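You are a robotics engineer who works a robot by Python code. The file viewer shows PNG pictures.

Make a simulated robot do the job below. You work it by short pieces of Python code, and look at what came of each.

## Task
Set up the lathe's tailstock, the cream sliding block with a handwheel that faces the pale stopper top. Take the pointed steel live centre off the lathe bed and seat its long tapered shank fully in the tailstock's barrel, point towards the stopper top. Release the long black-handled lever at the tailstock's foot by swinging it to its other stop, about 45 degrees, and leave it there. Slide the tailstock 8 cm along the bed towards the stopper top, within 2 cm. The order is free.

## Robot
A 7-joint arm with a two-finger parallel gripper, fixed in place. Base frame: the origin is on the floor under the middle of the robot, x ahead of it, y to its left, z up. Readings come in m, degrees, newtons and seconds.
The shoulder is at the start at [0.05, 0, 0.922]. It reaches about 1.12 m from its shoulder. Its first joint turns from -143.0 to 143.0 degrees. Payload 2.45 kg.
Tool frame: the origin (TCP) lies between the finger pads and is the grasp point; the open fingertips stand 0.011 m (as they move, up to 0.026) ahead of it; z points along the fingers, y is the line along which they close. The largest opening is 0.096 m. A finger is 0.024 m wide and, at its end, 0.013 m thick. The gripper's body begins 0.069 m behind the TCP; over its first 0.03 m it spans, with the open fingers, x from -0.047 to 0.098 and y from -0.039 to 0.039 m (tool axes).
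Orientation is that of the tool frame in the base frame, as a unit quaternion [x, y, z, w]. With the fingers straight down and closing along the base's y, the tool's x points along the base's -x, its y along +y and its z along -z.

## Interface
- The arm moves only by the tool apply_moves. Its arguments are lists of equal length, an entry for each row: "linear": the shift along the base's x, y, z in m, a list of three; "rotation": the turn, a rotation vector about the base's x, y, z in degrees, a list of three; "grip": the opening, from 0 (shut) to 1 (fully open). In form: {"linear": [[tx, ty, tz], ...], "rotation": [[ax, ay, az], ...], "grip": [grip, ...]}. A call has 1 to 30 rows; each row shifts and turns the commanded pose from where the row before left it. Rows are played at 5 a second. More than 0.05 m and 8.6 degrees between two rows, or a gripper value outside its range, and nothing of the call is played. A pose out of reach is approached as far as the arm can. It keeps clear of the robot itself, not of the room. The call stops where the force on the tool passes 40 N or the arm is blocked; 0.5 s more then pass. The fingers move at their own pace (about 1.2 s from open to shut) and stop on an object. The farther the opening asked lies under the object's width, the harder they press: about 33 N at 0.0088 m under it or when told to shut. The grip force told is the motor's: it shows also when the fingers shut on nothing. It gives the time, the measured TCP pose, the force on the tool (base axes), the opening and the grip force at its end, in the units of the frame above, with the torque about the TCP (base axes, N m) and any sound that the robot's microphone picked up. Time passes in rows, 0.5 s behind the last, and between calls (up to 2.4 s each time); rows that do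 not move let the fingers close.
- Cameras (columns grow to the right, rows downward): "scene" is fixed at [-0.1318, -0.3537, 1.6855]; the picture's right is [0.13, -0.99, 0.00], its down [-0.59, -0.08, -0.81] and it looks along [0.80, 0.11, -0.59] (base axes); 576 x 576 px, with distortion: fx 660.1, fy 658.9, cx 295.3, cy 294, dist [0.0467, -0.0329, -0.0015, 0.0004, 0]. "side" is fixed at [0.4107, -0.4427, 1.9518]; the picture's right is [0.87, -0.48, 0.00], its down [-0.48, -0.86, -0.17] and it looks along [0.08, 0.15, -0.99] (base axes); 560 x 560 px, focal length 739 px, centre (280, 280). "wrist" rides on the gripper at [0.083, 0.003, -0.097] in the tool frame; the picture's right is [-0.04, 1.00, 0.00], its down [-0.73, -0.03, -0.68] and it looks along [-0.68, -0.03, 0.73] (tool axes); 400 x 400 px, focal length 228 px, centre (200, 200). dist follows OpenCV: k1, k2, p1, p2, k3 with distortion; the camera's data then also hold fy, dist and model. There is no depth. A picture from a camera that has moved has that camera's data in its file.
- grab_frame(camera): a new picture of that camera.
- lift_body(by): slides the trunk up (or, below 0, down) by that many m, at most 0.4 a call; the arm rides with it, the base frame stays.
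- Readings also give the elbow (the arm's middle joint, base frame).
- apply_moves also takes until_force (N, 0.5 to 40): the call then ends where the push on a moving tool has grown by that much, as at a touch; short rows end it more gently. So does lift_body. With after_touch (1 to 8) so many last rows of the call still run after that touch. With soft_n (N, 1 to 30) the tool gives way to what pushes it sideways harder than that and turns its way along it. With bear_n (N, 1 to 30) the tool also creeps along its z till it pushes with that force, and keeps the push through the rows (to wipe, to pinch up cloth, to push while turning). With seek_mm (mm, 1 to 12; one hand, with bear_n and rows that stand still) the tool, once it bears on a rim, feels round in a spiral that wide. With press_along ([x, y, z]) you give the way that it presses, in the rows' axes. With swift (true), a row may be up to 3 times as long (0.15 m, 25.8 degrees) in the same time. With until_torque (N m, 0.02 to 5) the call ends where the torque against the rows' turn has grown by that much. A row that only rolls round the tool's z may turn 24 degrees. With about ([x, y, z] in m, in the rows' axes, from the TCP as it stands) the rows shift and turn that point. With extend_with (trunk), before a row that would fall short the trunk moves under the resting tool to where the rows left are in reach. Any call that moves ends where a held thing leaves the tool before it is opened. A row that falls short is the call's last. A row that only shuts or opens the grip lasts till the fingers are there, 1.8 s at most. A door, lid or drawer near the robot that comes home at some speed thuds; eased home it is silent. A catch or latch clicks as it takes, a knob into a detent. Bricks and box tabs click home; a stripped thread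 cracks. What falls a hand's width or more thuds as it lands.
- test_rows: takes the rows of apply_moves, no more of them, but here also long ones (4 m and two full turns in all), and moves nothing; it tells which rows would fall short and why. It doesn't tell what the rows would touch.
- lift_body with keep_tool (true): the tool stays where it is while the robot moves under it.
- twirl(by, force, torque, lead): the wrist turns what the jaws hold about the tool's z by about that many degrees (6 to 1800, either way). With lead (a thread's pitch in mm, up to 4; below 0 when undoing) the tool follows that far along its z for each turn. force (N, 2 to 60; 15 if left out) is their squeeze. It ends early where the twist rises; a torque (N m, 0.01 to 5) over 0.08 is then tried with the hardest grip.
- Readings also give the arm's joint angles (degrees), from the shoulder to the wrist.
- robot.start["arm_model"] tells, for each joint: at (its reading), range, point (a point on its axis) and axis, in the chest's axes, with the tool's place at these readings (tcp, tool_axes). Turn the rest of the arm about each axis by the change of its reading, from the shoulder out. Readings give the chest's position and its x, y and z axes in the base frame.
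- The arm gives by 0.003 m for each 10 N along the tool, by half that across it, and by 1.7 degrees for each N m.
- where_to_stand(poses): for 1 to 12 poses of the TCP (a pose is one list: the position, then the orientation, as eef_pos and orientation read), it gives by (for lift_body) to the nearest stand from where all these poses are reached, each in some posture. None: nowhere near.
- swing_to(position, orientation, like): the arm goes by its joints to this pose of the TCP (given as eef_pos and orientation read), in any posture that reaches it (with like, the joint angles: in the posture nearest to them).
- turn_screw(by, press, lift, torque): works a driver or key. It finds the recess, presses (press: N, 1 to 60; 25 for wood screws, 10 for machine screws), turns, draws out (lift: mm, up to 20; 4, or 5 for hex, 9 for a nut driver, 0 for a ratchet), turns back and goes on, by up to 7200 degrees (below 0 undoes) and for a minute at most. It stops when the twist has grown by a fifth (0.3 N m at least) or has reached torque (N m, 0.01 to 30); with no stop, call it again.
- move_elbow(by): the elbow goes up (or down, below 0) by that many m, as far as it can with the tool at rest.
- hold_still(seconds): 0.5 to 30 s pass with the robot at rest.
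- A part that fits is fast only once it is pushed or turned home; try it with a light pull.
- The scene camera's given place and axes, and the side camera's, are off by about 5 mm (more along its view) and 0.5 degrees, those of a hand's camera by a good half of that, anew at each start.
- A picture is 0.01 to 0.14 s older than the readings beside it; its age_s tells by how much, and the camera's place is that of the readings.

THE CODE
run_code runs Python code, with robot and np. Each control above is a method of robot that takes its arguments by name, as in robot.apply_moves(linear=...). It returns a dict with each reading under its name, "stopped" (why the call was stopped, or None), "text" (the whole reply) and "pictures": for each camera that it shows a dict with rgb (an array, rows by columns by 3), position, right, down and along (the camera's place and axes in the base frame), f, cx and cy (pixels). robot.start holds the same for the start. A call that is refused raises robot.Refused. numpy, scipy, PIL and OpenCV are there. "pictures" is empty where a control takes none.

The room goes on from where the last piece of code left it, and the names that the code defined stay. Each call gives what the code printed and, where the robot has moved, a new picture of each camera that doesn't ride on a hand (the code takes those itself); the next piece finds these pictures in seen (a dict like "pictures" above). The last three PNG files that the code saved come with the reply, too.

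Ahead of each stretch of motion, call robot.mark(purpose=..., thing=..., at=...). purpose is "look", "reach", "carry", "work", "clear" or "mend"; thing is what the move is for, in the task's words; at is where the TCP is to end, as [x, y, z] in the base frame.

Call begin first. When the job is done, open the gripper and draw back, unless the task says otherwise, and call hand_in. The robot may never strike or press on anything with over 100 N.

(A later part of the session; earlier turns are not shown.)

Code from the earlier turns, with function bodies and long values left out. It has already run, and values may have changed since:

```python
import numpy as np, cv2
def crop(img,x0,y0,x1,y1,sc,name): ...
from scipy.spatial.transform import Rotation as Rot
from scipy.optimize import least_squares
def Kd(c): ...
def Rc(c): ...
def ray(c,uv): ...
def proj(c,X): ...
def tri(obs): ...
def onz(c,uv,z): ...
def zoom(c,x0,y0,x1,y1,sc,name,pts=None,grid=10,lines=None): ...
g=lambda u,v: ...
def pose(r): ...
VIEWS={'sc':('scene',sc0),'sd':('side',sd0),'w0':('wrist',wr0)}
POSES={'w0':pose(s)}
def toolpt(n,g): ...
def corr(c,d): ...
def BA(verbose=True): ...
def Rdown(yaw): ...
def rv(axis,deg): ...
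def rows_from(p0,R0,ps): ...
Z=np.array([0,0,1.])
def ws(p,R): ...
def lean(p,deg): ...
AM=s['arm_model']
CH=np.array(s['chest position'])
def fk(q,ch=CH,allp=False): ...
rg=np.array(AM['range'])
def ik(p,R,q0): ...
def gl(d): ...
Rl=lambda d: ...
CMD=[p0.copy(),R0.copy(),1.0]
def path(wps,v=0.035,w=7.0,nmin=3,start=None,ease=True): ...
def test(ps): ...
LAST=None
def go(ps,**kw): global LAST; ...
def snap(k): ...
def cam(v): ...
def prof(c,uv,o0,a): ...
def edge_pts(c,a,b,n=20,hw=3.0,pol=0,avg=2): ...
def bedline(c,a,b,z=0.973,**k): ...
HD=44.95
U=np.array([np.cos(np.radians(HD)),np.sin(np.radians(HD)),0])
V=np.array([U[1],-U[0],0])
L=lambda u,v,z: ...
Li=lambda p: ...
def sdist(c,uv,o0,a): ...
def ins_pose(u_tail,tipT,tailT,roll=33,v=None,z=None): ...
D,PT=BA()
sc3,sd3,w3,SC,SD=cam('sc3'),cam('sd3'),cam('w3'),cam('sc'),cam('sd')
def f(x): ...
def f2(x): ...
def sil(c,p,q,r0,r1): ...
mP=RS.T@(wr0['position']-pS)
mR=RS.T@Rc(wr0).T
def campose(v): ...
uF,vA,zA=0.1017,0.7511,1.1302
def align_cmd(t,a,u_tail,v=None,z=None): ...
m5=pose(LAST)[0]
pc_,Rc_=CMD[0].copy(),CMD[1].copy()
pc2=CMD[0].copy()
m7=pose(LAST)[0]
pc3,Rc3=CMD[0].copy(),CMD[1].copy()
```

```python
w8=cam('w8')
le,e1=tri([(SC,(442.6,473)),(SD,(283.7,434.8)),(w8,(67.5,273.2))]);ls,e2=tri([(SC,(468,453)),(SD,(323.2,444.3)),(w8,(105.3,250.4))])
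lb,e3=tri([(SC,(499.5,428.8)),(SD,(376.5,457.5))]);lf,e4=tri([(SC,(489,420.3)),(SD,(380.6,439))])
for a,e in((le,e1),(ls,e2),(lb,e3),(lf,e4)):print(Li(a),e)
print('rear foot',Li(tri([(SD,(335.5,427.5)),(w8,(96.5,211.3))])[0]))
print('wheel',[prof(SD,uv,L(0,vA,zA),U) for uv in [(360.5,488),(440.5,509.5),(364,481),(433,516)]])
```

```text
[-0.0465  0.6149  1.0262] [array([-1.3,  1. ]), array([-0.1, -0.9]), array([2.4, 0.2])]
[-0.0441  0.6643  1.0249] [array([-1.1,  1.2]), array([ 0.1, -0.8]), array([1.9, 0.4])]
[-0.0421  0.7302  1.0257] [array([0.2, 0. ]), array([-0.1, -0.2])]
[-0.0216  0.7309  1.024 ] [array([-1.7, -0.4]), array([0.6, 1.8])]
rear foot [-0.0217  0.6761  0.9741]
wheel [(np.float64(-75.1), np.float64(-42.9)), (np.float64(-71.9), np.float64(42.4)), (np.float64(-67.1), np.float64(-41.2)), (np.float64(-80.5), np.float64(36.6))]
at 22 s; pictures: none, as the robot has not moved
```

```python
data=[([19.5,14.1,3.8,11.4,-9.2,25.8,13.4],'1'),([18.5,19.3,5.4,7.1,-6.5,29.5,10.0],'2'),([21.4,15.2,-1.0,9.7,-21.9,23.4,120.9],'3'),([26.3,12.4,3.7,13.6,-24.0,19.7,112.5],'8')]
for q,k in data:
    a,b=fk(q);print((a-POSES[k][0])*1000,np.degrees(Rot.from_matrix(b@POSES[k][1].T).as_rotvec()))
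PV=L(-0.0455,0.7305,1.026)
def lev(th,t0,r=0.094,dep=0.012):
    R=rv(U,-(t0-th))@Rdown(HD+90);a=np.radians(th+0.7)
    return PV+r*(-V*np.cos(a)+Z*np.sin(a))-R[:,2]*dep,R
pnow,Rnow=pose(LAST)
Rs=rv(U,-28)@Rdown(HD);pSl=L(0.0,vA,zA)-Rs[:,2]*0.014
for t0 in (40,45,50,55):
    pl,Rl0=lev(0,t0);pE,RE=lev(45,t0)
    plan=[(pnow-Rnow[:,2]*0.06,Rnow,.5),(pl-Rl0[:,2]*0.07,Rl0,.5),(pl,Rl0,.5)]+[lev(th,t0)+(0,) for th in (15,30,48)]+[(pE-RE[:,2]*0.05,RE,.5),(pSl-Rs[:,2]*0.07,Rs,.9),(pSl,Rs,.9),(pSl+U*.08,Rs,.9)]
    print(t0);test(plan)
    q=np.array(data[-1][0])
    for p,R,_ in plan:
        q,e=ik(p,R,q);print('  ',np.round(q,1),round(e,2))
```

```text
[-66.3983  29.8198 -44.3598] [ 0.0259 -0.1157  0.0352]
[-71.3372  37.3948 -57.1929] [-0.0331 -0.0676 -0.0517]
[-78.9948  11.163  -61.9613] [0.025  0.0706 0.0722]
[-80.7117  35.3385 -43.0912] [-0.0115 -0.0337  0.0822]
40
10 would fall short: row 6, 7, 8 (row 6: joint 6 at its end (1 is at the shoulder); short by 0.006 m and 3.0 degrees; another posture of the arm reaches the last pose; with extend_with the robot looks for a place from which the rows are in reach)
   [ 26.3  15.    1.6   2.8 -18.5  31.2 102.5] 0.0
   [ 49.4   9.3   7.   21.1  -5.3   9.3 -11.6] 0.0
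   [ 48.6  12.7   7.2  18.7  -1.6   9.1 -15.4] 0.0
   [48.8 12.8  4.3 14.  -2.7 20.2 -9.9] 0.0
   [48.1 15.5  3.2  6.2 -3.  32.9 -8.8] 0.0
   [50.9 17.4  0.4  1.6 -1.7 39.  -7.4] 44.02
   [51.1 15.9  0.4  1.7 -1.4 39.  -7.4] 46.67
   [44.4 15.5  2.4  0.1 -1.6 35.  85.6] 0.0
   [47.4 19.4  0.6 -3.4  1.  35.6 87. ] 3.23
   [40.2 19.4  0.  -3.4 -2.4 35.6 93.5] 3.59
45
10 would fall short: row 7 (row 7: joint 6 at its end (1 is at the shoulder); short by 0.01 m and 1.0 degrees; another posture of the arm reaches the last pose; with extend_with the robot looks for a place from which the rows are in reach)
   [ 26.3  15.    1.6   2.8 -18.5  31.2 102.5] 0.0
   [ 47.6   9.3   8.7  22.5 -11.3   5.7  -7.6] 0.0
   [ 45.9  12.6  10.2  19.6  -6.1   6.1 -15.1] 0.0
   [ 49.2  12.4   4.7  15.6  -2.1  16.9 -10.9] 0.0
   [48.  14.3  3.7  8.7 -3.1 29.1 -8.9] 0.0
   [51.2 17.5  0.4  1.2 -1.  39.  -7.4] 30.89
   [51.4 15.9  0.4  1.6 -0.7 39.  -7.4] 31.54
   [44.4 15.5  2.4  0.1 -1.6 35.  85.6] 0.0
   [47.4 19.4  0.6 -3.4  1.  35.6 87. ] 3.23
   [40.2 19.4  0.  -3.4 -2.4 35.6 93.5] 3.59
50
10 every row is in reach
   [ 26.3  15.    1.6   2.8 -18.5  31.2 102.5] 0.0
   [ 46.8   9.8   7.7  24.1 -19.6   1.5   3.4] 0.0
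   [ 41.3  12.7  11.   20.9 -25.    2.7   5.1] 0.0
   [ 49.3  12.1   5.3  17.   -1.5  13.7 -12.4] 0.0
   [48.2 13.3  4.  10.9 -3.  25.5 -9.1] 0.0
   [51.5 17.7  0.4  0.8 -0.3 39.  -7.4] 17.78
   [51.8 15.9  0.5  1.5  0.  39.  -7.4] 16.31
   [44.4 15.5  2.4  0.1 -1.6 35.  85.6] 0.0
   [47.4 19.4  0.6 -3.4  1.  35.6 87. ] 3.23
   [40.2 19.4  0.  -3.4 -2.4 35.6 93.5] 3.59
55
10 would fall short: row 8, 9, 10 (row 8: joint 5, 7 at its end (1 is at the shoulder); short by 0.088 m and 90.0 degrees; another posture of the arm reaches the last pose; with extend_with the robot looks for a place from which the rows are in reach)
   [ 26.3  15.    1.6   2.8 -18.5  31.2 102.5] 0.0
   [ 49.   10.6   5.4  25.4 -18.5  -2.7   5.2] 0.0
   [ 45.4  13.5   6.2  22.  -23.7  -1.3  11.1] 0.0
   [ 49.   11.9   6.5  18.2  -1.4  10.5 -14.5] 0.0
   [48.5 12.6  4.2 12.7 -2.6 22.1 -9.6] 0.0
   [51.8 17.8  0.5  0.3  0.4 39.  -7.4] 4.72
   [52.2 15.8  0.5  1.3  0.8 39.  -7.5] 1.01
   [44.4 15.5  2.4  0.1 -1.6 35.  85.6] 0.0
   [47.4 19.4  0.6 -3.4  1.  35.6 87. ] 3.23
   [40.2 19.4  0.  -3.4 -2.4 35.6 93.5] 3.59
at 22 s; pictures: scene, side
```

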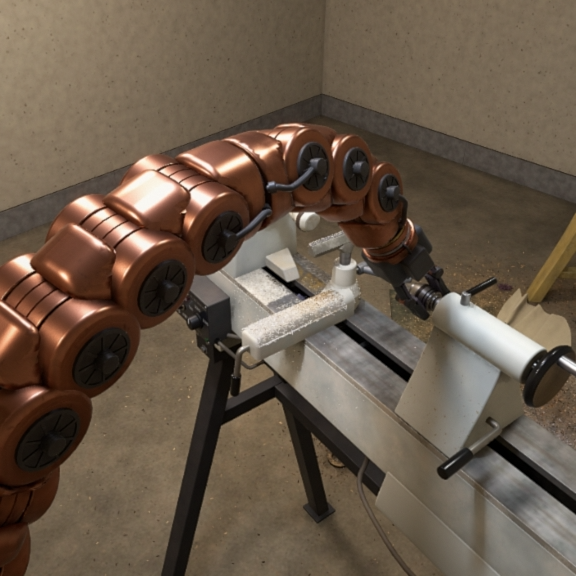

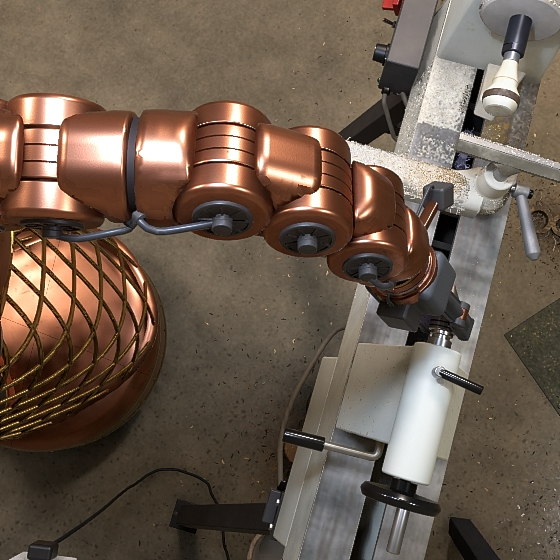

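```python
def Rx(a):c,s_=np.cos(np.radians(a)),np.sin(np.radians(a));return np.array([[1,0,0],[0,c,-s_],[0,s_,c]])
def Ry(a):c,s_=np.cos(np.radians(a)),np.sin(np.radians(a));return np.array([[c,0,s_],[0,1,0],[-s_,0,c]])
def Rz(a):c,s_=np.cos(np.radians(a)),np.sin(np.radians(a));return np.array([[c,-s_,0],[s_,c,0],[0,0,1]])
def fk(q,allp=False):
    p=np.array([.05,0,-.0849])+CH;R=Rz(-q[0]);p=p+R[:,2]*.085;pts=[p];l=.0697
    for i in range(3):R=R@Ry(q[1]);p=p+R[:,2]*l;pts.append(p)
    for i in range(2):R=R@Rx(q[2]);p=p+R[:,2]*l;pts.append(p)
    for i in range(4):R=R@Ry(q[3]);p=p+R[:,2]*l;pts.append(p)
    R=R@Rz(q[4]);p=p+R[:,2]*.0617;pts.append(p)
    for d in (l,l,.06):R=R@Ry(q[5]);p=p+R[:,2]*d;pts.append(p)
    R=R@Rz(q[6]);p=p+R[:,2]*.1516
    return (p,R,np.array(pts)) if allp else (p,R)
for q,k in data+[(AM['at'],'w0')]:
    a,b=fk(q);print((a-POSES[k][0])*1000,np.degrees(Rot.from_matrix(b@POSES[k][1].T).as_rotvec()))
Wq=np.array([1,3,2,4,1,3,1.])**.5
def ik(p,R,q0):
    def f(q):
        a,b=fk(q);return np.r_[(a-p)*1000,np.degrees(Rot.from_matrix(b@R.T).as_rotvec())*3,(q-q0)*Wq*.02]
    o=least_squares(f,np.clip(q0,rg[:,0]+.01,rg[:,1]-.01),bounds=(rg[:,0],rg[:,1]));return o.x,np.linalg.norm(o.fun[:6])
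def lev(th,t0=46,k=0.87,r=0.094,dep=0.008):
    R=rv(U,-(t0-k*th))@Rdown(HD+90);a=np.radians(th+0.7)
    return PV+r*(-V*np.cos(a)+Z*np.sin(a))-R[:,2]*dep,R
pl,Rl0=lev(0)
out=pnow-Rnow[:,2]*0.055
prel=pl-Rl0[:,2]*0.06
Rmid=Rot.from_rotvec(Rot.from_matrix(Rl0@Rnow.T).as_rotvec()*0.45).as_matrix()@Rnow
rel=[(pnow,Rnow,0.52)]
ps=path([(out,Rnow,0.52),(L(0.06,0.63,1.165),Rmid,0.48),(prel,Rl0,0.42)],v=0.028,w=6,start=[pnow,Rnow,0.52])
q=np.array(data[-1][0])
full=ps+[(pl,Rl0,.4)]+[lev(th)+(0,) for th in range(6,49,6)]
for p,R,g_ in full:
    q,e=ik(p,R,q);h=g_*.048+.013
    print(np.round(q,0),round(e,1),Li(p),'tips',np.round(Li(p+R@[0,h,.026]),3),np.round(Li(p+R@[0,-h,.026]),3),'cam',np.round(Li(p+R@[.1,0,-.08]),3))
test(rel+full)
```

```text
[ 1.1014 -0.2341  0.2221] [ 0.0214 -0.1161  0.0312]
[ 2.1387 -0.9781  1.4443] [-0.038  -0.0675 -0.056 ]
[ 0.2578 -0.1562 -0.2277] [0.0215 0.068  0.07  ]
[1.5374 2.1571 0.9096] [-0.0157 -0.0356  0.0799]
[0.4964 0.6033 1.1511] [-0.0011  0.1213  0.0098]
[ 26.  12.   4.  14. -24.  20. 112.] 0.0 [0.1271 0.739  1.1529] tips [0.123 0.785 1.152] [0.124 0.721 1.111] cam [0.237 0.704 1.208]
[ 26.  12.   3.  13. -24.  21. 112.] 0.0 [0.1314 0.7283 1.1723] tips [0.127 0.774 1.171] [0.128 0.71  1.13 ] cam [0.241 0.693 1.228]
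[ 25.  11.   3.  14. -24.  21. 112.] 0.0 [0.1326 0.7152 1.1889] tips [0.129 0.761 1.188] [0.129 0.697 1.147] cam [0.243 0.68  1.244]
[ 26.  10.   3.  15. -24.  21. 112.] 0.0 [0.1266 0.7056 1.1884] tips [0.124 0.751 1.187] [0.122 0.688 1.146] cam [0.237 0.669 1.242]
[ 26.   9.   3.  16. -25.  20. 109.] 0.0 [0.1181 0.6943 1.1866] tips [0.117 0.74  1.186] [0.111 0.677 1.145] cam [0.228 0.651 1.236]
[ 27.   8.   3.  18. -27.  18. 105.] 0.0 [0.1078 0.6817 1.1837] tips [0.111 0.727 1.183] [0.097 0.666 1.142] cam [0.217 0.63  1.227]
[ 28.   7.   4.  20. -30.  17. 101.] 0.0 [0.0964 0.6686 1.1801] tips [0.104 0.713 1.179] [0.082 0.654 1.14 ] cam [0.202 0.606 1.215]
[ 29.   6.   4.  21. -33.  15.  95.] 0.0 [0.0846 0.6556 1.1758] tips [0.096 0.699 1.174] [0.066 0.644 1.137] cam [0.185 0.581 1.203]
[ 30.   5.   5.  23. -36.  14.  90.] 0.0 [0.073  0.6433 1.1711] tips [0.089 0.685 1.168] [0.05  0.634 1.134] cam [0.167 0.559 1.19 ]
[ 32.   4.   5.  24. -39.  12.  86.] 0.0 [0.0623 0.6324 1.1662] tips [0.082 0.672 1.162] [0.036 0.626 1.131] cam [0.149 0.539 1.179]
[ 33.   3.   5.  26. -41.  11.  82.] 0.0 [0.0525 0.6231 1.1608] tips [0.075 0.661 1.156] [0.024 0.619 1.127] cam [0.132 0.523 1.168]
[ 35.   2.   6.  27. -44.  10.  78.] 0.0 [0.0419 0.6151 1.1539] tips [0.066 0.651 1.148] [0.012 0.614 1.122] cam [0.113 0.509 1.156]
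[ 37.   2.   6.  28. -47.   9.  74.] 0.0 [0.0306 0.6082 1.1457] tips [0.057 0.642 1.138] [-0.001  0.61   1.115] cam [0.093 0.497 1.144]
[ 40.   2.   7.  29. -51.   8.  70.] 0.0 [0.0187 0.6025 1.1362] tips [0.047 0.634 1.127] [-0.014  0.607  1.108] cam [0.072 0.486 1.13 ]
[ 42.   2.   7.  29. -54.   6.  66.] 0.0 [0.0064 0.5977 1.1256] tips [0.037 0.627 1.115] [-0.027  0.605  1.099] cam [0.05  0.478 1.117]
[ 46.   2.   7.  30. -57.   5.  62.] 0.0 [-0.0063  0.594   1.114 ] tips [0.025 0.62  1.101] [-0.04   0.604  1.09 ] cam [0.027 0.471 1.102]
[ 49.   2.   7.  31. -61.   3.  58.] 0.0 [-0.0193  0.5911  1.1016] tips [0.013 0.615 1.087] [-0.053  0.604  1.079] cam [0.003 0.466 1.088]
[ 52.   2.   7.  31. -65.   2.  54.] 0.0 [-0.0324  0.589   1.0883] tips [0.001 0.61  1.072] [-0.066  0.605  1.068] cam [-0.021  0.462  1.073]
[ 55.   2.   7.  32. -67.   1.  51.] 0.0 [-0.0411  0.588   1.0791] tips [-0.008  0.608  1.062] [-0.075  0.606  1.06 ] cam [-0.037  0.461  1.063]
[ 56.   3.   6.  32. -68.   0.  50.] 0.0 [-0.0455  0.5876  1.0744] tips [-0.012  0.606  1.056] [-0.079  0.606  1.056] cam [-0.045  0.461  1.058]
[ 57.   6.  -0.  31. -59.  -3.  51.] 0.0 [-0.0455  0.6308  1.0327] tips [-0.013  0.649  1.015] [-0.078  0.649  1.015] cam [-0.046  0.504  1.016]
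[ 48.   6.  13.  28. -60.   4.  35.] 0.0 [-0.0455  0.6319  1.043 ] tips [-0.033  0.649  1.023] [-0.059  0.649  1.023] cam [-0.046  0.504  1.038]
[ 42.   6.  19.  26. -56.  10.  24.] 0.0 [-0.0455  0.6341  1.0532] tips [-0.033  0.649  1.032] [-0.059  0.649  1.032] cam [-0.046  0.506  1.06 ]
[ 35.   6.  21.  23. -52.  14.  17.] 0.0 [-0.0455  0.6374  1.063 ] tips [-0.032  0.651  1.041] [-0.059  0.651  1.041] cam [-0.045  0.511  1.082]
[ 30.   6.  22.  20. -47.  18.  11.] 0.0 [-0.0455  0.6417  1.0725] tips [-0.033  0.653  1.049] [-0.059  0.653  1.049] cam [-0.046  0.517  1.103]
[ 25.   8.  22.  17. -42.  21.   5.] 0.0 [-0.0455  0.647   1.0815] tips [-0.032  0.656  1.057] [-0.058  0.656  1.057] cam [-0.045  0.526  1.123]
[ 22.  10.  22.  13. -37.  25.  -1.] 0.0 [-0.0455  0.6531  1.0899] tips [-0.033  0.66   1.065] [-0.059  0.66   1.065] cam [-0.046  0.536  1.142]
[ 21.  12.  20.  10. -30.  29.  -7.] 0.0 [-0.0455  0.6601  1.0976] tips [-0.032  0.664  1.072] [-0.058  0.664  1.072] cam [-0.045  0.548  1.16 ]
[ 23.  16.  17.   5. -23.  34. -11.] 0.0 [-0.0455  0.6679  1.1046] tips [-0.032  0.67   1.079] [-0.058  0.67   1.079] cam [-0.045  0.562  1.177]
30 every row is in reach
at 22 s; pictures: scene, side
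```

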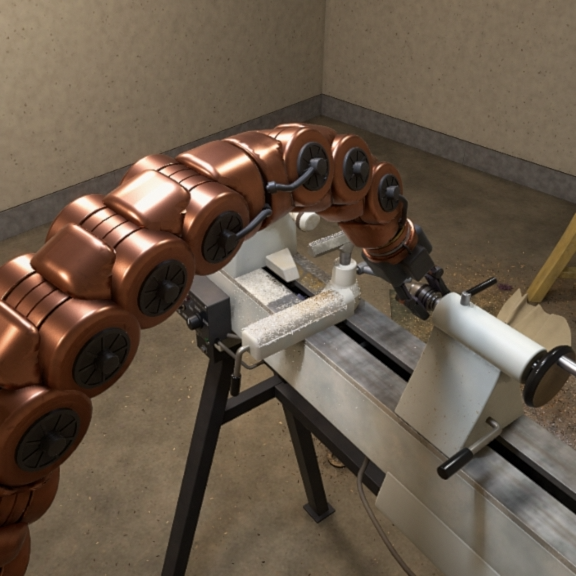

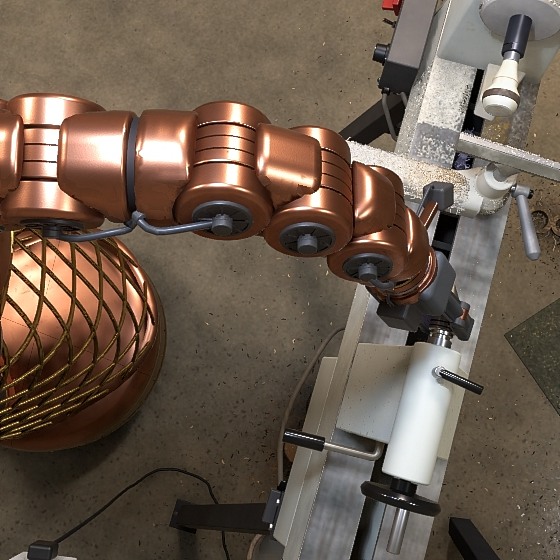

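```python
def lev(th,t0=39,k=0.70,r=0.094,dep=0.008):
    R=rv(U,-(t0-k*th))@Rdown(HD+90);a=np.radians(th+0.7)
    return PV+r*(-V*np.cos(a)+Z*np.sin(a))-R[:,2]*dep,R
pl,Rl0=lev(0)
Rpre=rv(U,-31)@Rdown(HD+90);prel=pl+Z*0.055-V*0.012
Rmid=Rot.from_rotvec(Rot.from_matrix(Rpre@Rnow.T).as_rotvec()*0.45).as_matrix()@Rnow
ps=path([(out,Rnow,0.52),(L(0.055,0.645,1.17),Rmid,0.48),(prel,Rpre,0.42)],v=0.028,w=6.5,start=[pnow,Rnow,0.52])
q=np.array(data[-1][0])
full=ps+[(pl,Rl0,.4)]+[lev(th)+(0,) for th in range(10,51,10)]
for p,R,g_ in full:
    q,e=ik(p,R,q);h=g_*.048+.013
    print(np.round(q,0),round(e,1),Li(p),'tips',np.round(Li(p+R@[0,h,.026]),3),np.round(Li(p+R@[0,-h,.026]),3),'body',np.round(Li(p+R@[-.047,.039,-.069]),3))
pE,RE=lev(45)
test(rel+full+[(pE+Z*.04-V*.02,RE,.5),(pSl-Rs[:,2]*0.07,Rs,.9),(pSl,Rs,.9),(pSl+U*.08,Rs,.9)])
r_=rows_from(pnow,Rnow,ps);print(np.linalg.norm(r_['rotation'],axis=1).max(),np.linalg.norm(r_['linear'],axis=1).max())
```

```text
[ 26.  12.   4.  14. -24.  20. 112.] 0.0 [0.1274 0.7385 1.1535] tips [0.124 0.784 1.152] [0.124 0.721 1.111] body [0.09  0.73  1.237]
[ 26.  11.   3.  13. -24.  21. 112.] 0.0 [0.1323 0.7269 1.1737] tips [0.128 0.773 1.173] [0.129 0.709 1.131] body [0.095 0.719 1.258]
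[ 25.  11.   3.  14. -24.  21. 112.] 0.0 [0.1321 0.7143 1.1889] tips [0.128 0.76  1.188] [0.129 0.696 1.147] body [0.095 0.706 1.273]
[ 26.  10.   4.  15. -24.  21. 111.] 0.0 [0.1232 0.7057 1.1882] tips [0.121 0.752 1.187] [0.119 0.688 1.146] body [0.087 0.699 1.273]
[ 26.   9.   4.  16. -25.  20. 106.] 0.0 [0.1116 0.6948 1.1864] tips [0.113 0.74  1.185] [0.104 0.677 1.145] body [0.078 0.691 1.272]
[ 27.   8.   5.  17. -27.  19.  99.] 0.0 [0.0983 0.6826 1.1835] tips [0.104 0.728 1.181] [0.086 0.666 1.143] body [0.07  0.683 1.271]
[ 27.   7.   7.  19. -29.  18.  91.] 0.0 [0.0843 0.67   1.1799] tips [0.095 0.714 1.176] [0.068 0.655 1.141] body [0.063 0.675 1.269]
[ 28.   6.   8.  20. -32.  17.  82.] 0.0 [0.0705 0.658  1.1758] tips [0.087 0.699 1.17 ] [0.05  0.645 1.138] body [0.056 0.667 1.266]
[ 28.   5.   9.  21. -34.  17.  75.] 0.0 [0.0581 0.6475 1.1713] tips [0.079 0.686 1.164] [0.034 0.637 1.135] body [0.051 0.659 1.262]
[ 29.   5.  11.  21. -37.  16.  68.] 0.0 [0.0471 0.6393 1.1662] tips [0.071 0.676 1.157] [0.02  0.632 1.132] body [0.046 0.652 1.258]
[ 30.   4.  12.  22. -39.  16.  61.] 0.0 [0.0352 0.6326 1.1593] tips [0.062 0.666 1.149] [0.006 0.628 1.127] body [0.04  0.646 1.25 ]
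[ 30.   4.  14.  23. -41.  16.  55.] 0.0 [0.0225 0.6274 1.1507] tips [0.051 0.658 1.138] [-0.008  0.625  1.12 ] body [0.033 0.641 1.241]
[ 32.   4.  15.  23. -44.  15.  48.] 0.0 [0.0093 0.6235 1.1405] tips [0.04  0.651 1.126] [-0.023  0.624  1.111] body [0.026 0.636 1.23 ]
[ 33.   4.  17.  23. -46.  15.  41.] 0.0 [-0.0043  0.6209  1.129 ] tips [0.028 0.645 1.113] [-0.037  0.625  1.102] body [0.018 0.632 1.218]
[ 34.   4.  18.  24. -49.  15.  33.] 0.0 [-0.0181  0.6194  1.1164] tips [0.015 0.64  1.098] [-0.052  0.627  1.091] body [0.01  0.629 1.203]
[ 35.   4.  20.  24. -51.  15.  26.] 0.0 [-0.0319  0.619   1.1028] tips [0.001 0.636 1.082] [-0.065  0.629  1.079] body [0.002 0.627 1.188]
[ 35.   4.  21.  24. -52.  15.  21.] 0.0 [-0.041   0.6192  1.0932] tips [-0.008  0.634  1.072] [-0.074  0.632  1.07 ] body [-0.004  0.625  1.177]
[ 36.   4.  21.  24. -53.  15.  18.] 0.0 [-0.0455  0.6195  1.0884] tips [-0.012  0.633  1.066] [-0.079  0.633  1.066] body [-0.007  0.624  1.172]
[ 48.   6.  13.  28. -54.   5.  29.] 0.0 [-0.0455  0.6315  1.0334] tips [-0.013  0.648  1.013] [-0.078  0.648  1.013] body [-0.007  0.625  1.117]
[ 40.   6.  18.  25. -49.  11.  18.] 0.0 [-0.0455  0.6339  1.0502] tips [-0.033  0.648  1.028] [-0.058  0.648  1.028] body [-0.007  0.637  1.134]
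[ 33.   7.  20.  21. -43.  17.  10.] 0.0 [-0.0455  0.6392  1.0665] tips [-0.033  0.65   1.043] [-0.058  0.65   1.043] body [-0.007  0.653  1.149]
[ 27.   8.  20.  16. -37.  22.   3.] 0.0 [-0.0455  0.6472  1.0816] tips [-0.032  0.655  1.057] [-0.058  0.655  1.057] body [-0.006  0.671  1.162]
[ 24.  11.  19.  11. -29.  27.  -5.] 0.0 [-0.0455  0.6577  1.0952] tips [-0.033  0.663  1.07 ] [-0.059  0.663  1.07 ] body [-0.007  0.691  1.172]
[ 26.  16.  15.   5. -20.  34. -11.] 0.0 [-0.0455  0.6704  1.1067] tips [-0.032  0.672  1.081] [-0.058  0.672  1.081] body [-0.006  0.712  1.179]
29 every row is in reach
8.547601494240084 0.023860018812119587
at 22 s; pictures: scene, side
```

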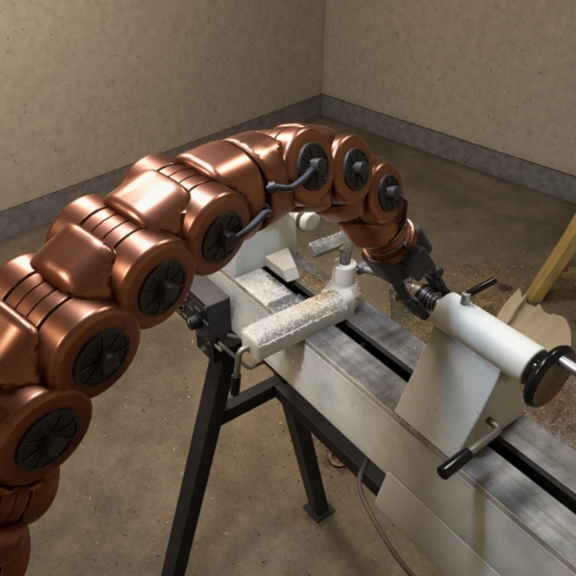

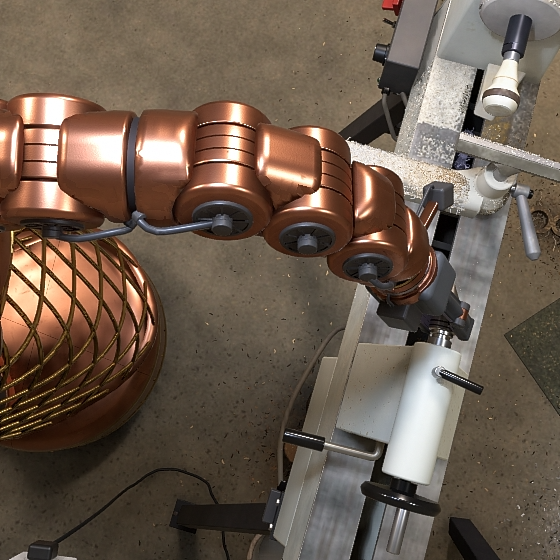

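```python
ps=path([(out,Rnow,0.52),(L(0.055,0.645,1.17),Rmid,0.48),(prel,Rpre,0.42)],v=0.028,w=6.2,start=[pnow,Rnow,0.52])
robot.mark(purpose='clear',thing='live centre',at=pnow.tolist())
go([(pnow,Rnow,0),(pnow,Rnow,0.52)])
if LAST['width']>0.044 and not LAST['stopped'] and test(ps):
    robot.mark(purpose='reach',thing='long black-handled lever',at=pl.tolist())
    go(ps);snap('9')
    w9=cam('w9')
    zoom(w9,0,0,400,400,3,'a.png',pts=proj(w9,[le,ls,lb,lf]),grid=20)
    zoom(cam('sd9'),400,260,490,380,8,'b.png')
```

```text
time: 23.3
eef_pos: [0.6134, -0.439, 1.1434]
orientation: [0.893, 0.344, 0.048, 0.286]
ft_force: [-0.7, -0.4, -0.1]
wrist_torque: [0.02, 0.01, 0.03]
width: 0.0496
grip_force: 0.0
joint angles: [26.4, 12.4, 3.7, 13.6, -24.0, 19.7, 112.4]
elbow: [0.3512, -0.1908, 1.39]
joints allow a turn about the tool's z of: [60.0, -280.0]
trunk travel left (down, up): [-0.582, 0.058]
chest position: [-0.0001, 0.0007, 1.0078]
chest axes: [[1.0, 0.0003, 0.0], [-0.0003, 1.0, 0.0001], [0.0, -0.0001, 1.0]]
err mm [-0.6 -0.5  0.2] deg [0. 0. 0.]
19 every row is in reach
time: 27.7
eef_pos: [0.4035, -0.4701, 1.0889]
orientation: [0.371, 0.889, -0.1, 0.249]
ft_force: [-0.3, -0.9, -0.1]
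wrist_torque: [0.01, -0.03, 0.01]
width: 0.0407
grip_force: 0.0
joint angles: [35.5, 4.1, 21.9, 23.8, -54.2, 14.6, 18.6]
elbow: [0.1289, -0.2638, 1.3912]
joints allow a turn about the tool's z of: [210.0, -190.0]
trunk travel left (down, up): [-0.582, 0.058]
chest position: [-0.0001, 0.0007, 1.0077]
chest axes: [[1.0, 0.0, 0.0], [0.0, 1.0, 0.0001], [0.0, -0.0001, 1.0]]
err mm [-1.9493  0.4605  0.5344] deg [ 0.1905 -0.3729 -0.1432]
at 28 s; pictures: scene, side, a.png, b.png
```

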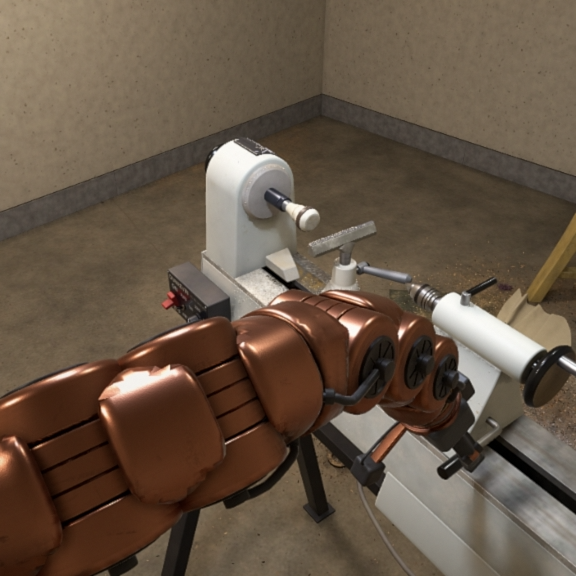

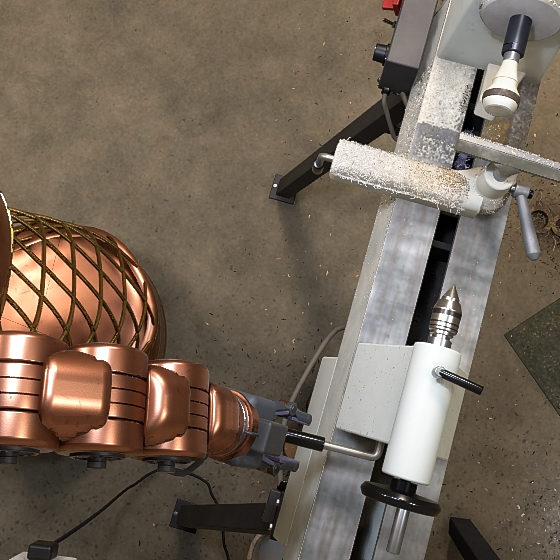

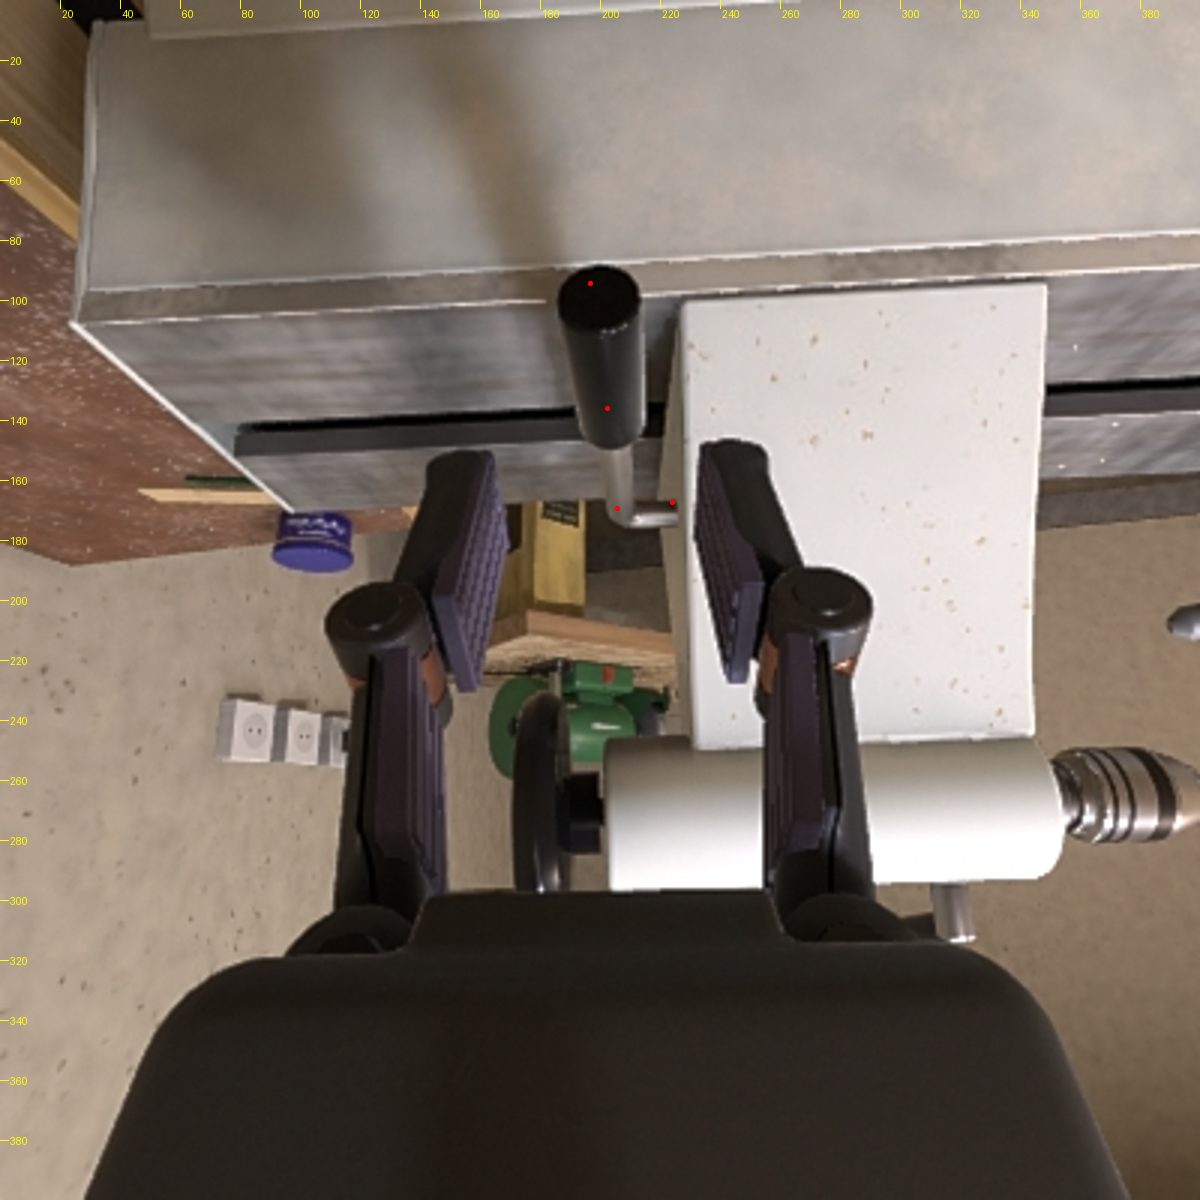

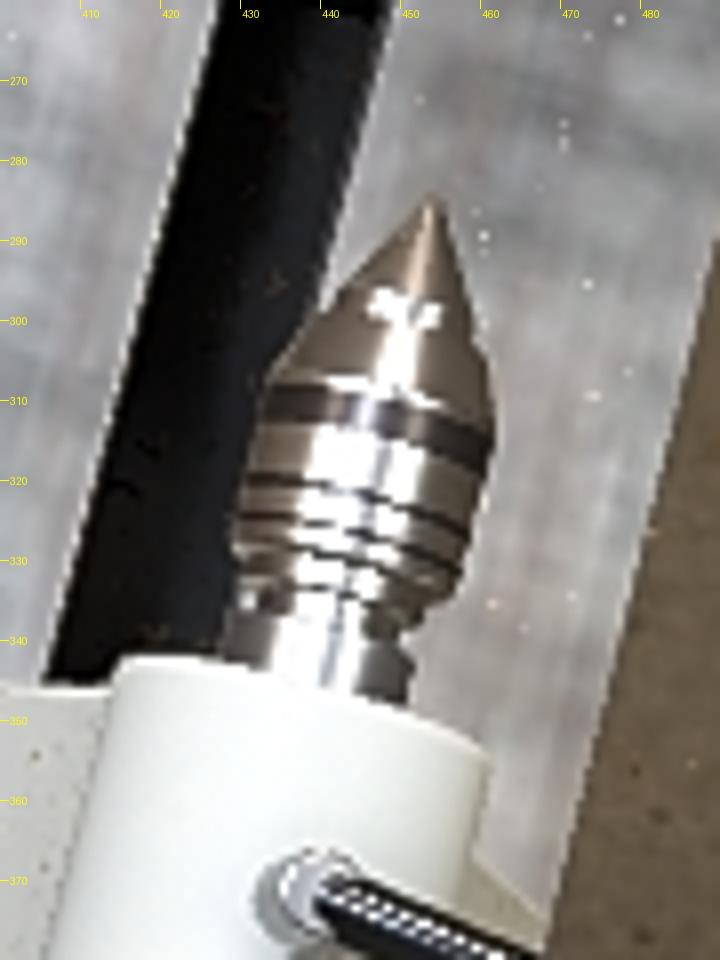

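```python
le,e1=tri([(SC,(442.6,473)),(SD,(283.7,434.8)),(w9,(199.7,99))]);ls,e2=tri([(SC,(468,453)),(SD,(323.2,444.3)),(w9,(203.6,139.5))])
lb,e3=tri([(SC,(499.5,428.8)),(SD,(376.5,457.5)),(w9,(206.5,171.5))])
for a,e in((le,e1),(ls,e2),(lb,e3)):print(Li(a),e)
hm=Li((le+ls)/2);PV=L(hm[0],0.7305,lb[2]);a0=np.degrees(np.arctan2(hm[2]-lb[2],0.7305-hm[1]));print(hm,a0)
def lev(th,t0=39,k=0.70,r=0.093,dep=0.008):
    R=rv(U,-(t0-k*th))@Rdown(HD+90);a=np.radians(th+a0)
    return PV+r*(-V*np.cos(a)+Z*np.sin(a))-R[:,2]*dep,R
pl,Rl0=lev(0)
ps=path([(pl,Rl0,0.40)],v=0.018)+[(pl,Rl0,0.40),(pl,Rl0,0.0)]
if abs(hm[0]+0.0455)<0.004 and test(ps+[lev(th)+(0,) for th in range(5,53,4)]):
    robot.mark(purpose='reach',thing='long black-handled lever',at=pl.tolist())
    go(ps);snap('10')
    zoom(cam('w10'),0,0,400,400,3,'a.png',grid=20)
```

```text
[-0.0465  0.6156  1.0286] [array([-0.6, -0.6]), array([ 0.5, -0.7]), array([-2.9, -0.5])]
[-0.0444  0.6645  1.0278] [array([-0.4, -0.3]), array([ 0.3, -0.4]), array([-1.4, -0.1])]
[-0.042   0.7297  1.0276] [array([ 0.2, -0.8]), array([-0.2, -0.3]), array([-0.6, -0.7])]
[-0.0455  0.6401  1.0282] 0.3678233776199954
20 every row is in reach
time: 30.2
eef_pos: [0.4149, -0.4778, 1.0352]
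orientation: [0.354, 0.874, -0.124, 0.31]
ft_force: [5.0, 3.8, 1.5]
mean force: [1.97, 2.1, 0.12]
wrist_torque: [-0.04, -0.01, 0.56]
width: 0.0174
grip_force: 32.9
joint angles: [46.9, 5.9, 15.0, 28.0, -59.4, 5.5, 30.6]
elbow: [0.1528, -0.2661, 1.3717]
joints allow a turn about the tool's z of: [240.0, -210.0]
trunk travel left (down, up): [-0.582, 0.058]
chest position: [0.0011, -0.0009, 1.0078]
chest axes: [[1.0, 0.0005, -0.0002], [-0.0005, 1.0, -0.0002], [0.0002, 0.0002, 1.0]]
err mm [0.2542 1.9416 0.803 ] deg [ 0.1148 -0.1061  1.006 ]
at 30 s; pictures: scene, side, a.png
```

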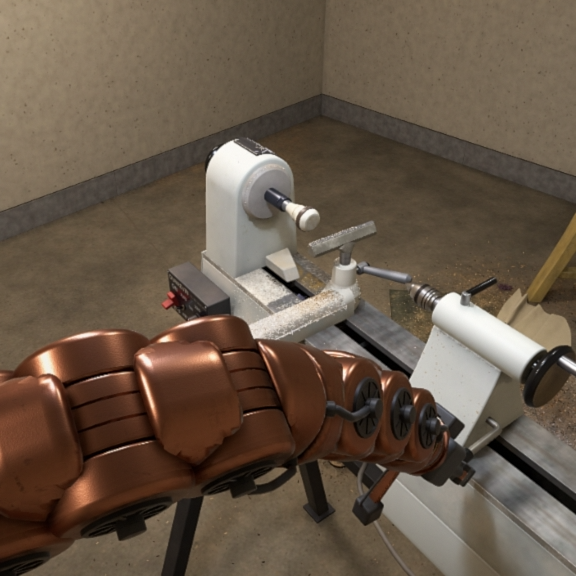

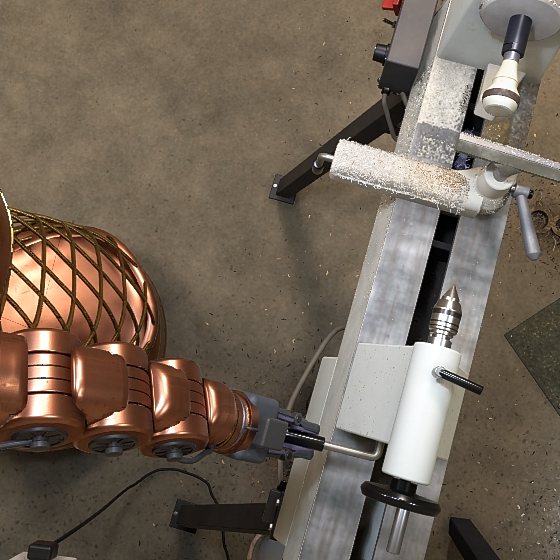

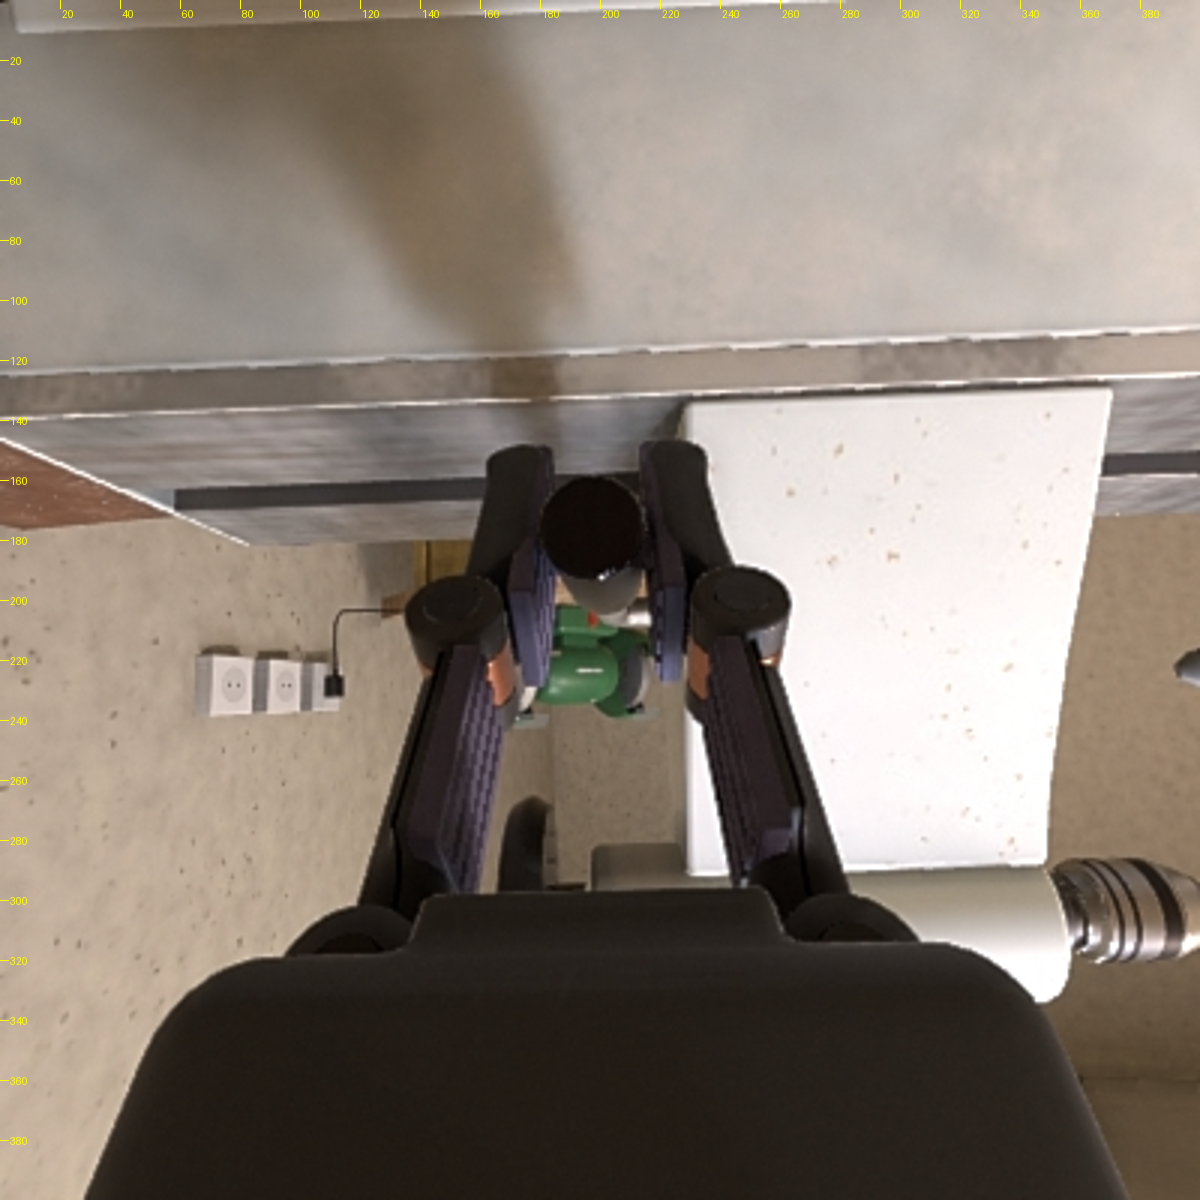

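```python
def lev2(th):
    p,R=lev(th);n=rv(U,th)@Z
    return p+U*0.0014+Z*0.0005,rv(n,2.0)@R
print(Li(rv(U,45)@Z),Li(rv(U,45)@(-V)))
def levang(r):
    p,R=pose(r);h=Li(p+R[:,2]*0.008-PV);return np.degrees(np.arctan2(h[2],-h[1])),np.hypot(h[1],h[2])
print('start',levang(LAST))
ps=[lev2(th)+(0,) for th in list(np.arange(2,42,3.0))+[43,45,47,49,51,53]]
if test(ps):
    robot.mark(purpose='work',thing='long black-handled lever',at=lev2(45)[0].tolist())
    go(ps,until_force=15);snap('11')
    print('angle',levang(LAST),'F',Li(np.array(LAST['ft_force'])),'T',Li(np.array(LAST['wrist_torque'])))
    zoom(cam('w11'),0,0,400,400,3,'a.png',grid=20)
```

```text
[0.     0.7071 0.7071] [ 0.     -0.7071  0.7071]
start (np.float64(0.851290631586364), np.float64(0.09420464276130486))
20 every row is in reach
time: 34.1
eef_pos: [0.4343, -0.4967, 1.1008]
orientation: [0.372, 0.926, -0.013, 0.07]
ft_force: [-2.2, 4.6, 1.4]
wrist_torque: [0.2, -0.06, 0.16]
width: 0.0174
grip_force: 33.1
joint angles: [9.8, 13.2, 25.1, 5.0, -33.9, 32.3, -13.6]
elbow: [0.2776, -0.2864, 1.352]
joints allow a turn about the tool's z of: [200.0, -160.0]
trunk travel left (down, up): [-0.583, 0.057]
chest position: [0.0008, -0.0009, 1.0074]
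chest axes: [[1.0, -0.0001, 0.0001], [0.0001, 1.0, -0.0002], [-0.0001, 0.0002, 1.0]]
stopped in row 17: the force on the tool changed by as much as was asked; the commanded pose now lies on the row's line, as far along as the tool got
err mm [-11.2046  11.9727  -9.9093] deg [-4.2034 -4.3992  0.0147]
angle (np.float64(42.58961230509884), np.float64(0.09648903015580941)) F [ 1.6929 -4.8098  1.4   ] T [0.0992 0.1838 0.16  ]
at 34 s; pictures: scene, side, a.png
```

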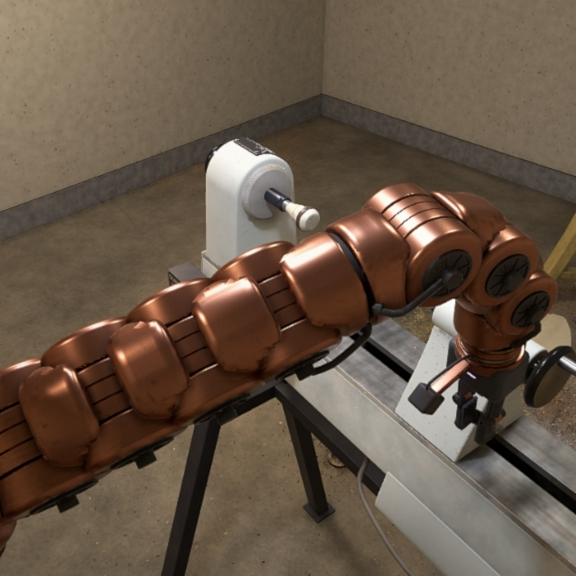

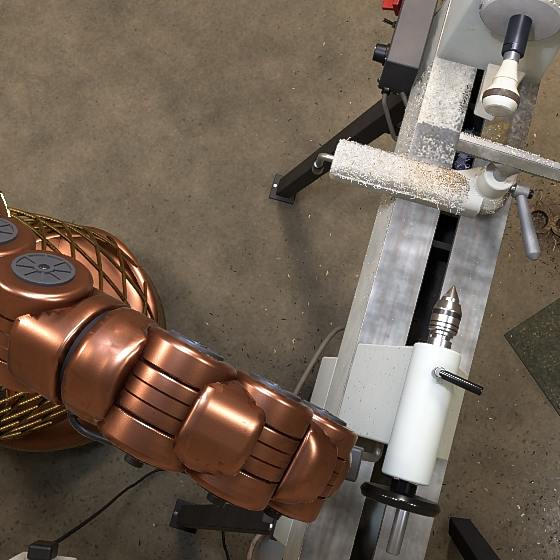

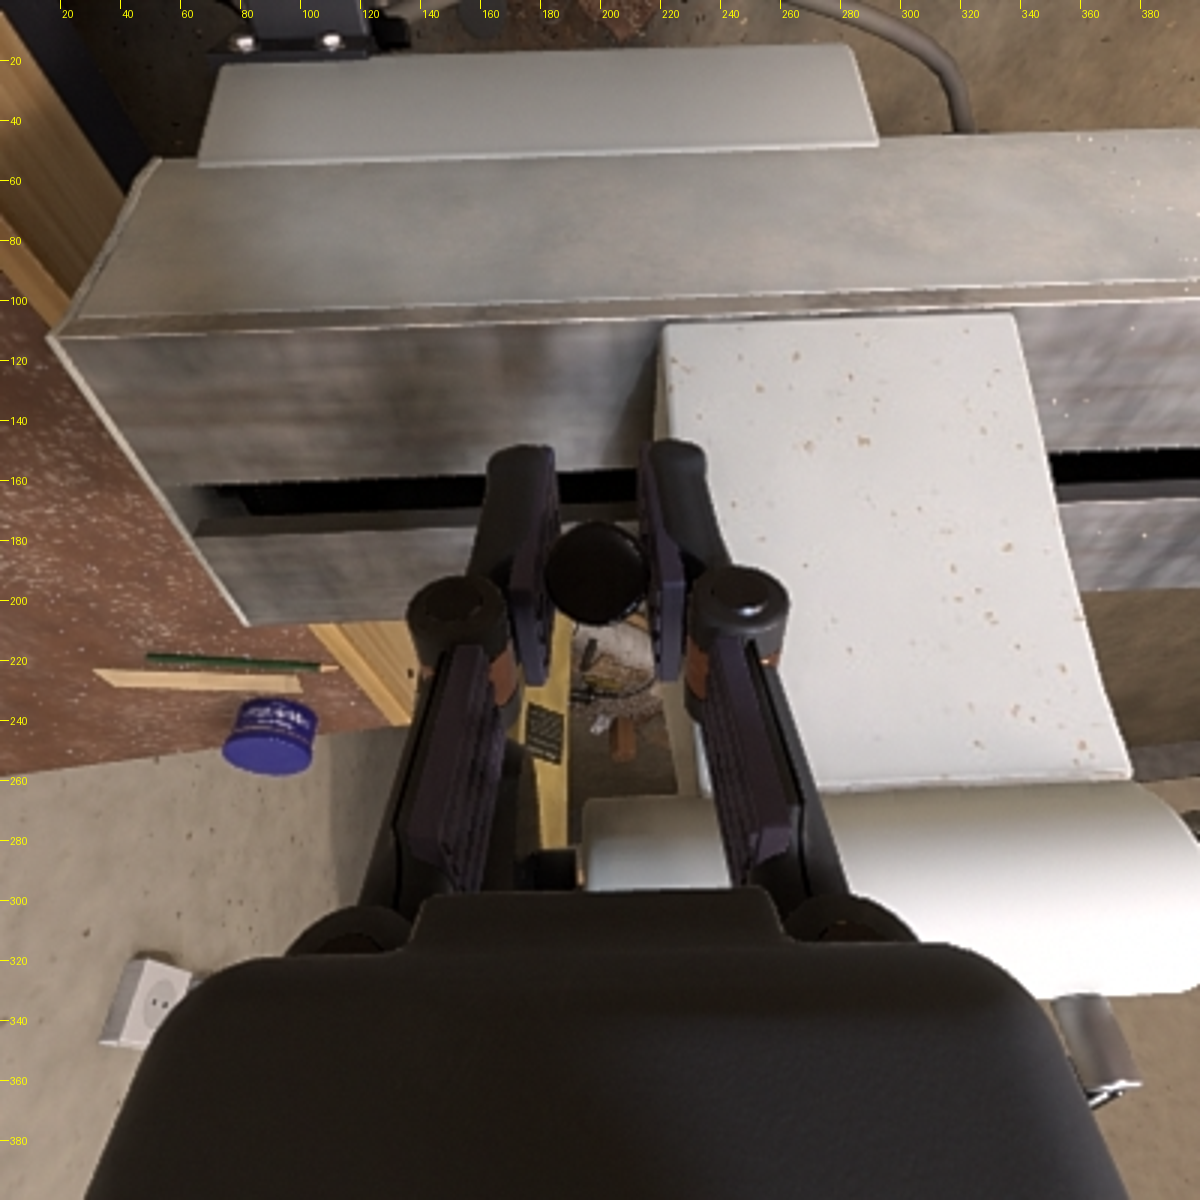

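```python
sc11=cam('sc11');w11=cam('w11')
def levpts(th): return [PV+rv(U,th)@(x-PV) for x in (le,ls,lb)]
zoom(sc11,425,360,535,470,9,'a.png',pts=np.concatenate([proj(sc11,levpts(th)[:1]) for th in (35,40,45,50)]))
for th in (0,):print(th,proj(cam('w10'),levpts(th)))
for th in (40,42,44,45,46):print(th,proj(w11,levpts(th)).ravel(),proj(sc11,levpts(th))[0])
# with the wrist camera placed by the arm's own reading
def wcam(k):
    p,R=POSES[k];c=dict(VIEWS['w'+k][1]);c['position']=p+R@mP;c['right'],c['down'],c['along']=(R@mR).T;return corr(c,D[2])
print(proj(wcam('10'),levpts(0))[0],[proj(wcam('11'),levpts(th))[0] for th in (42,44,46)])
zoom(w11,165,160,235,230,12,'b.png');zoom(cam('w10'),165,145,235,215,12,'c.png')
```

```text
0 [[192.7146 176.9383]
 [198.5871 193.0251]
 [202.152  204.5943]]
40 [197.9857 174.2702 200.5959 180.3381 201.994  185.2516] [467.4407 420.3781]
42 [198.3045 182.4419 200.7226 183.6054 201.9951 185.2805] [469.4039 417.5814]
44 [198.62   190.5911 200.847  186.8715 201.9962 185.3094] [471.4152 414.7983]
45 [198.7759 194.6447 200.9083 188.5014 201.9967 185.3239] [472.4379 413.4133]
46 [198.9305 198.6778 200.9689 190.1276 201.9973 185.3383] [473.4715 412.0333]
[193.6462 171.8419] [array([193.7371, 180.8869]), array([194.0764, 188.906 ]), array([194.4161, 196.8683])]
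at 34 s; pictures: a.png, b.png, c.png
```

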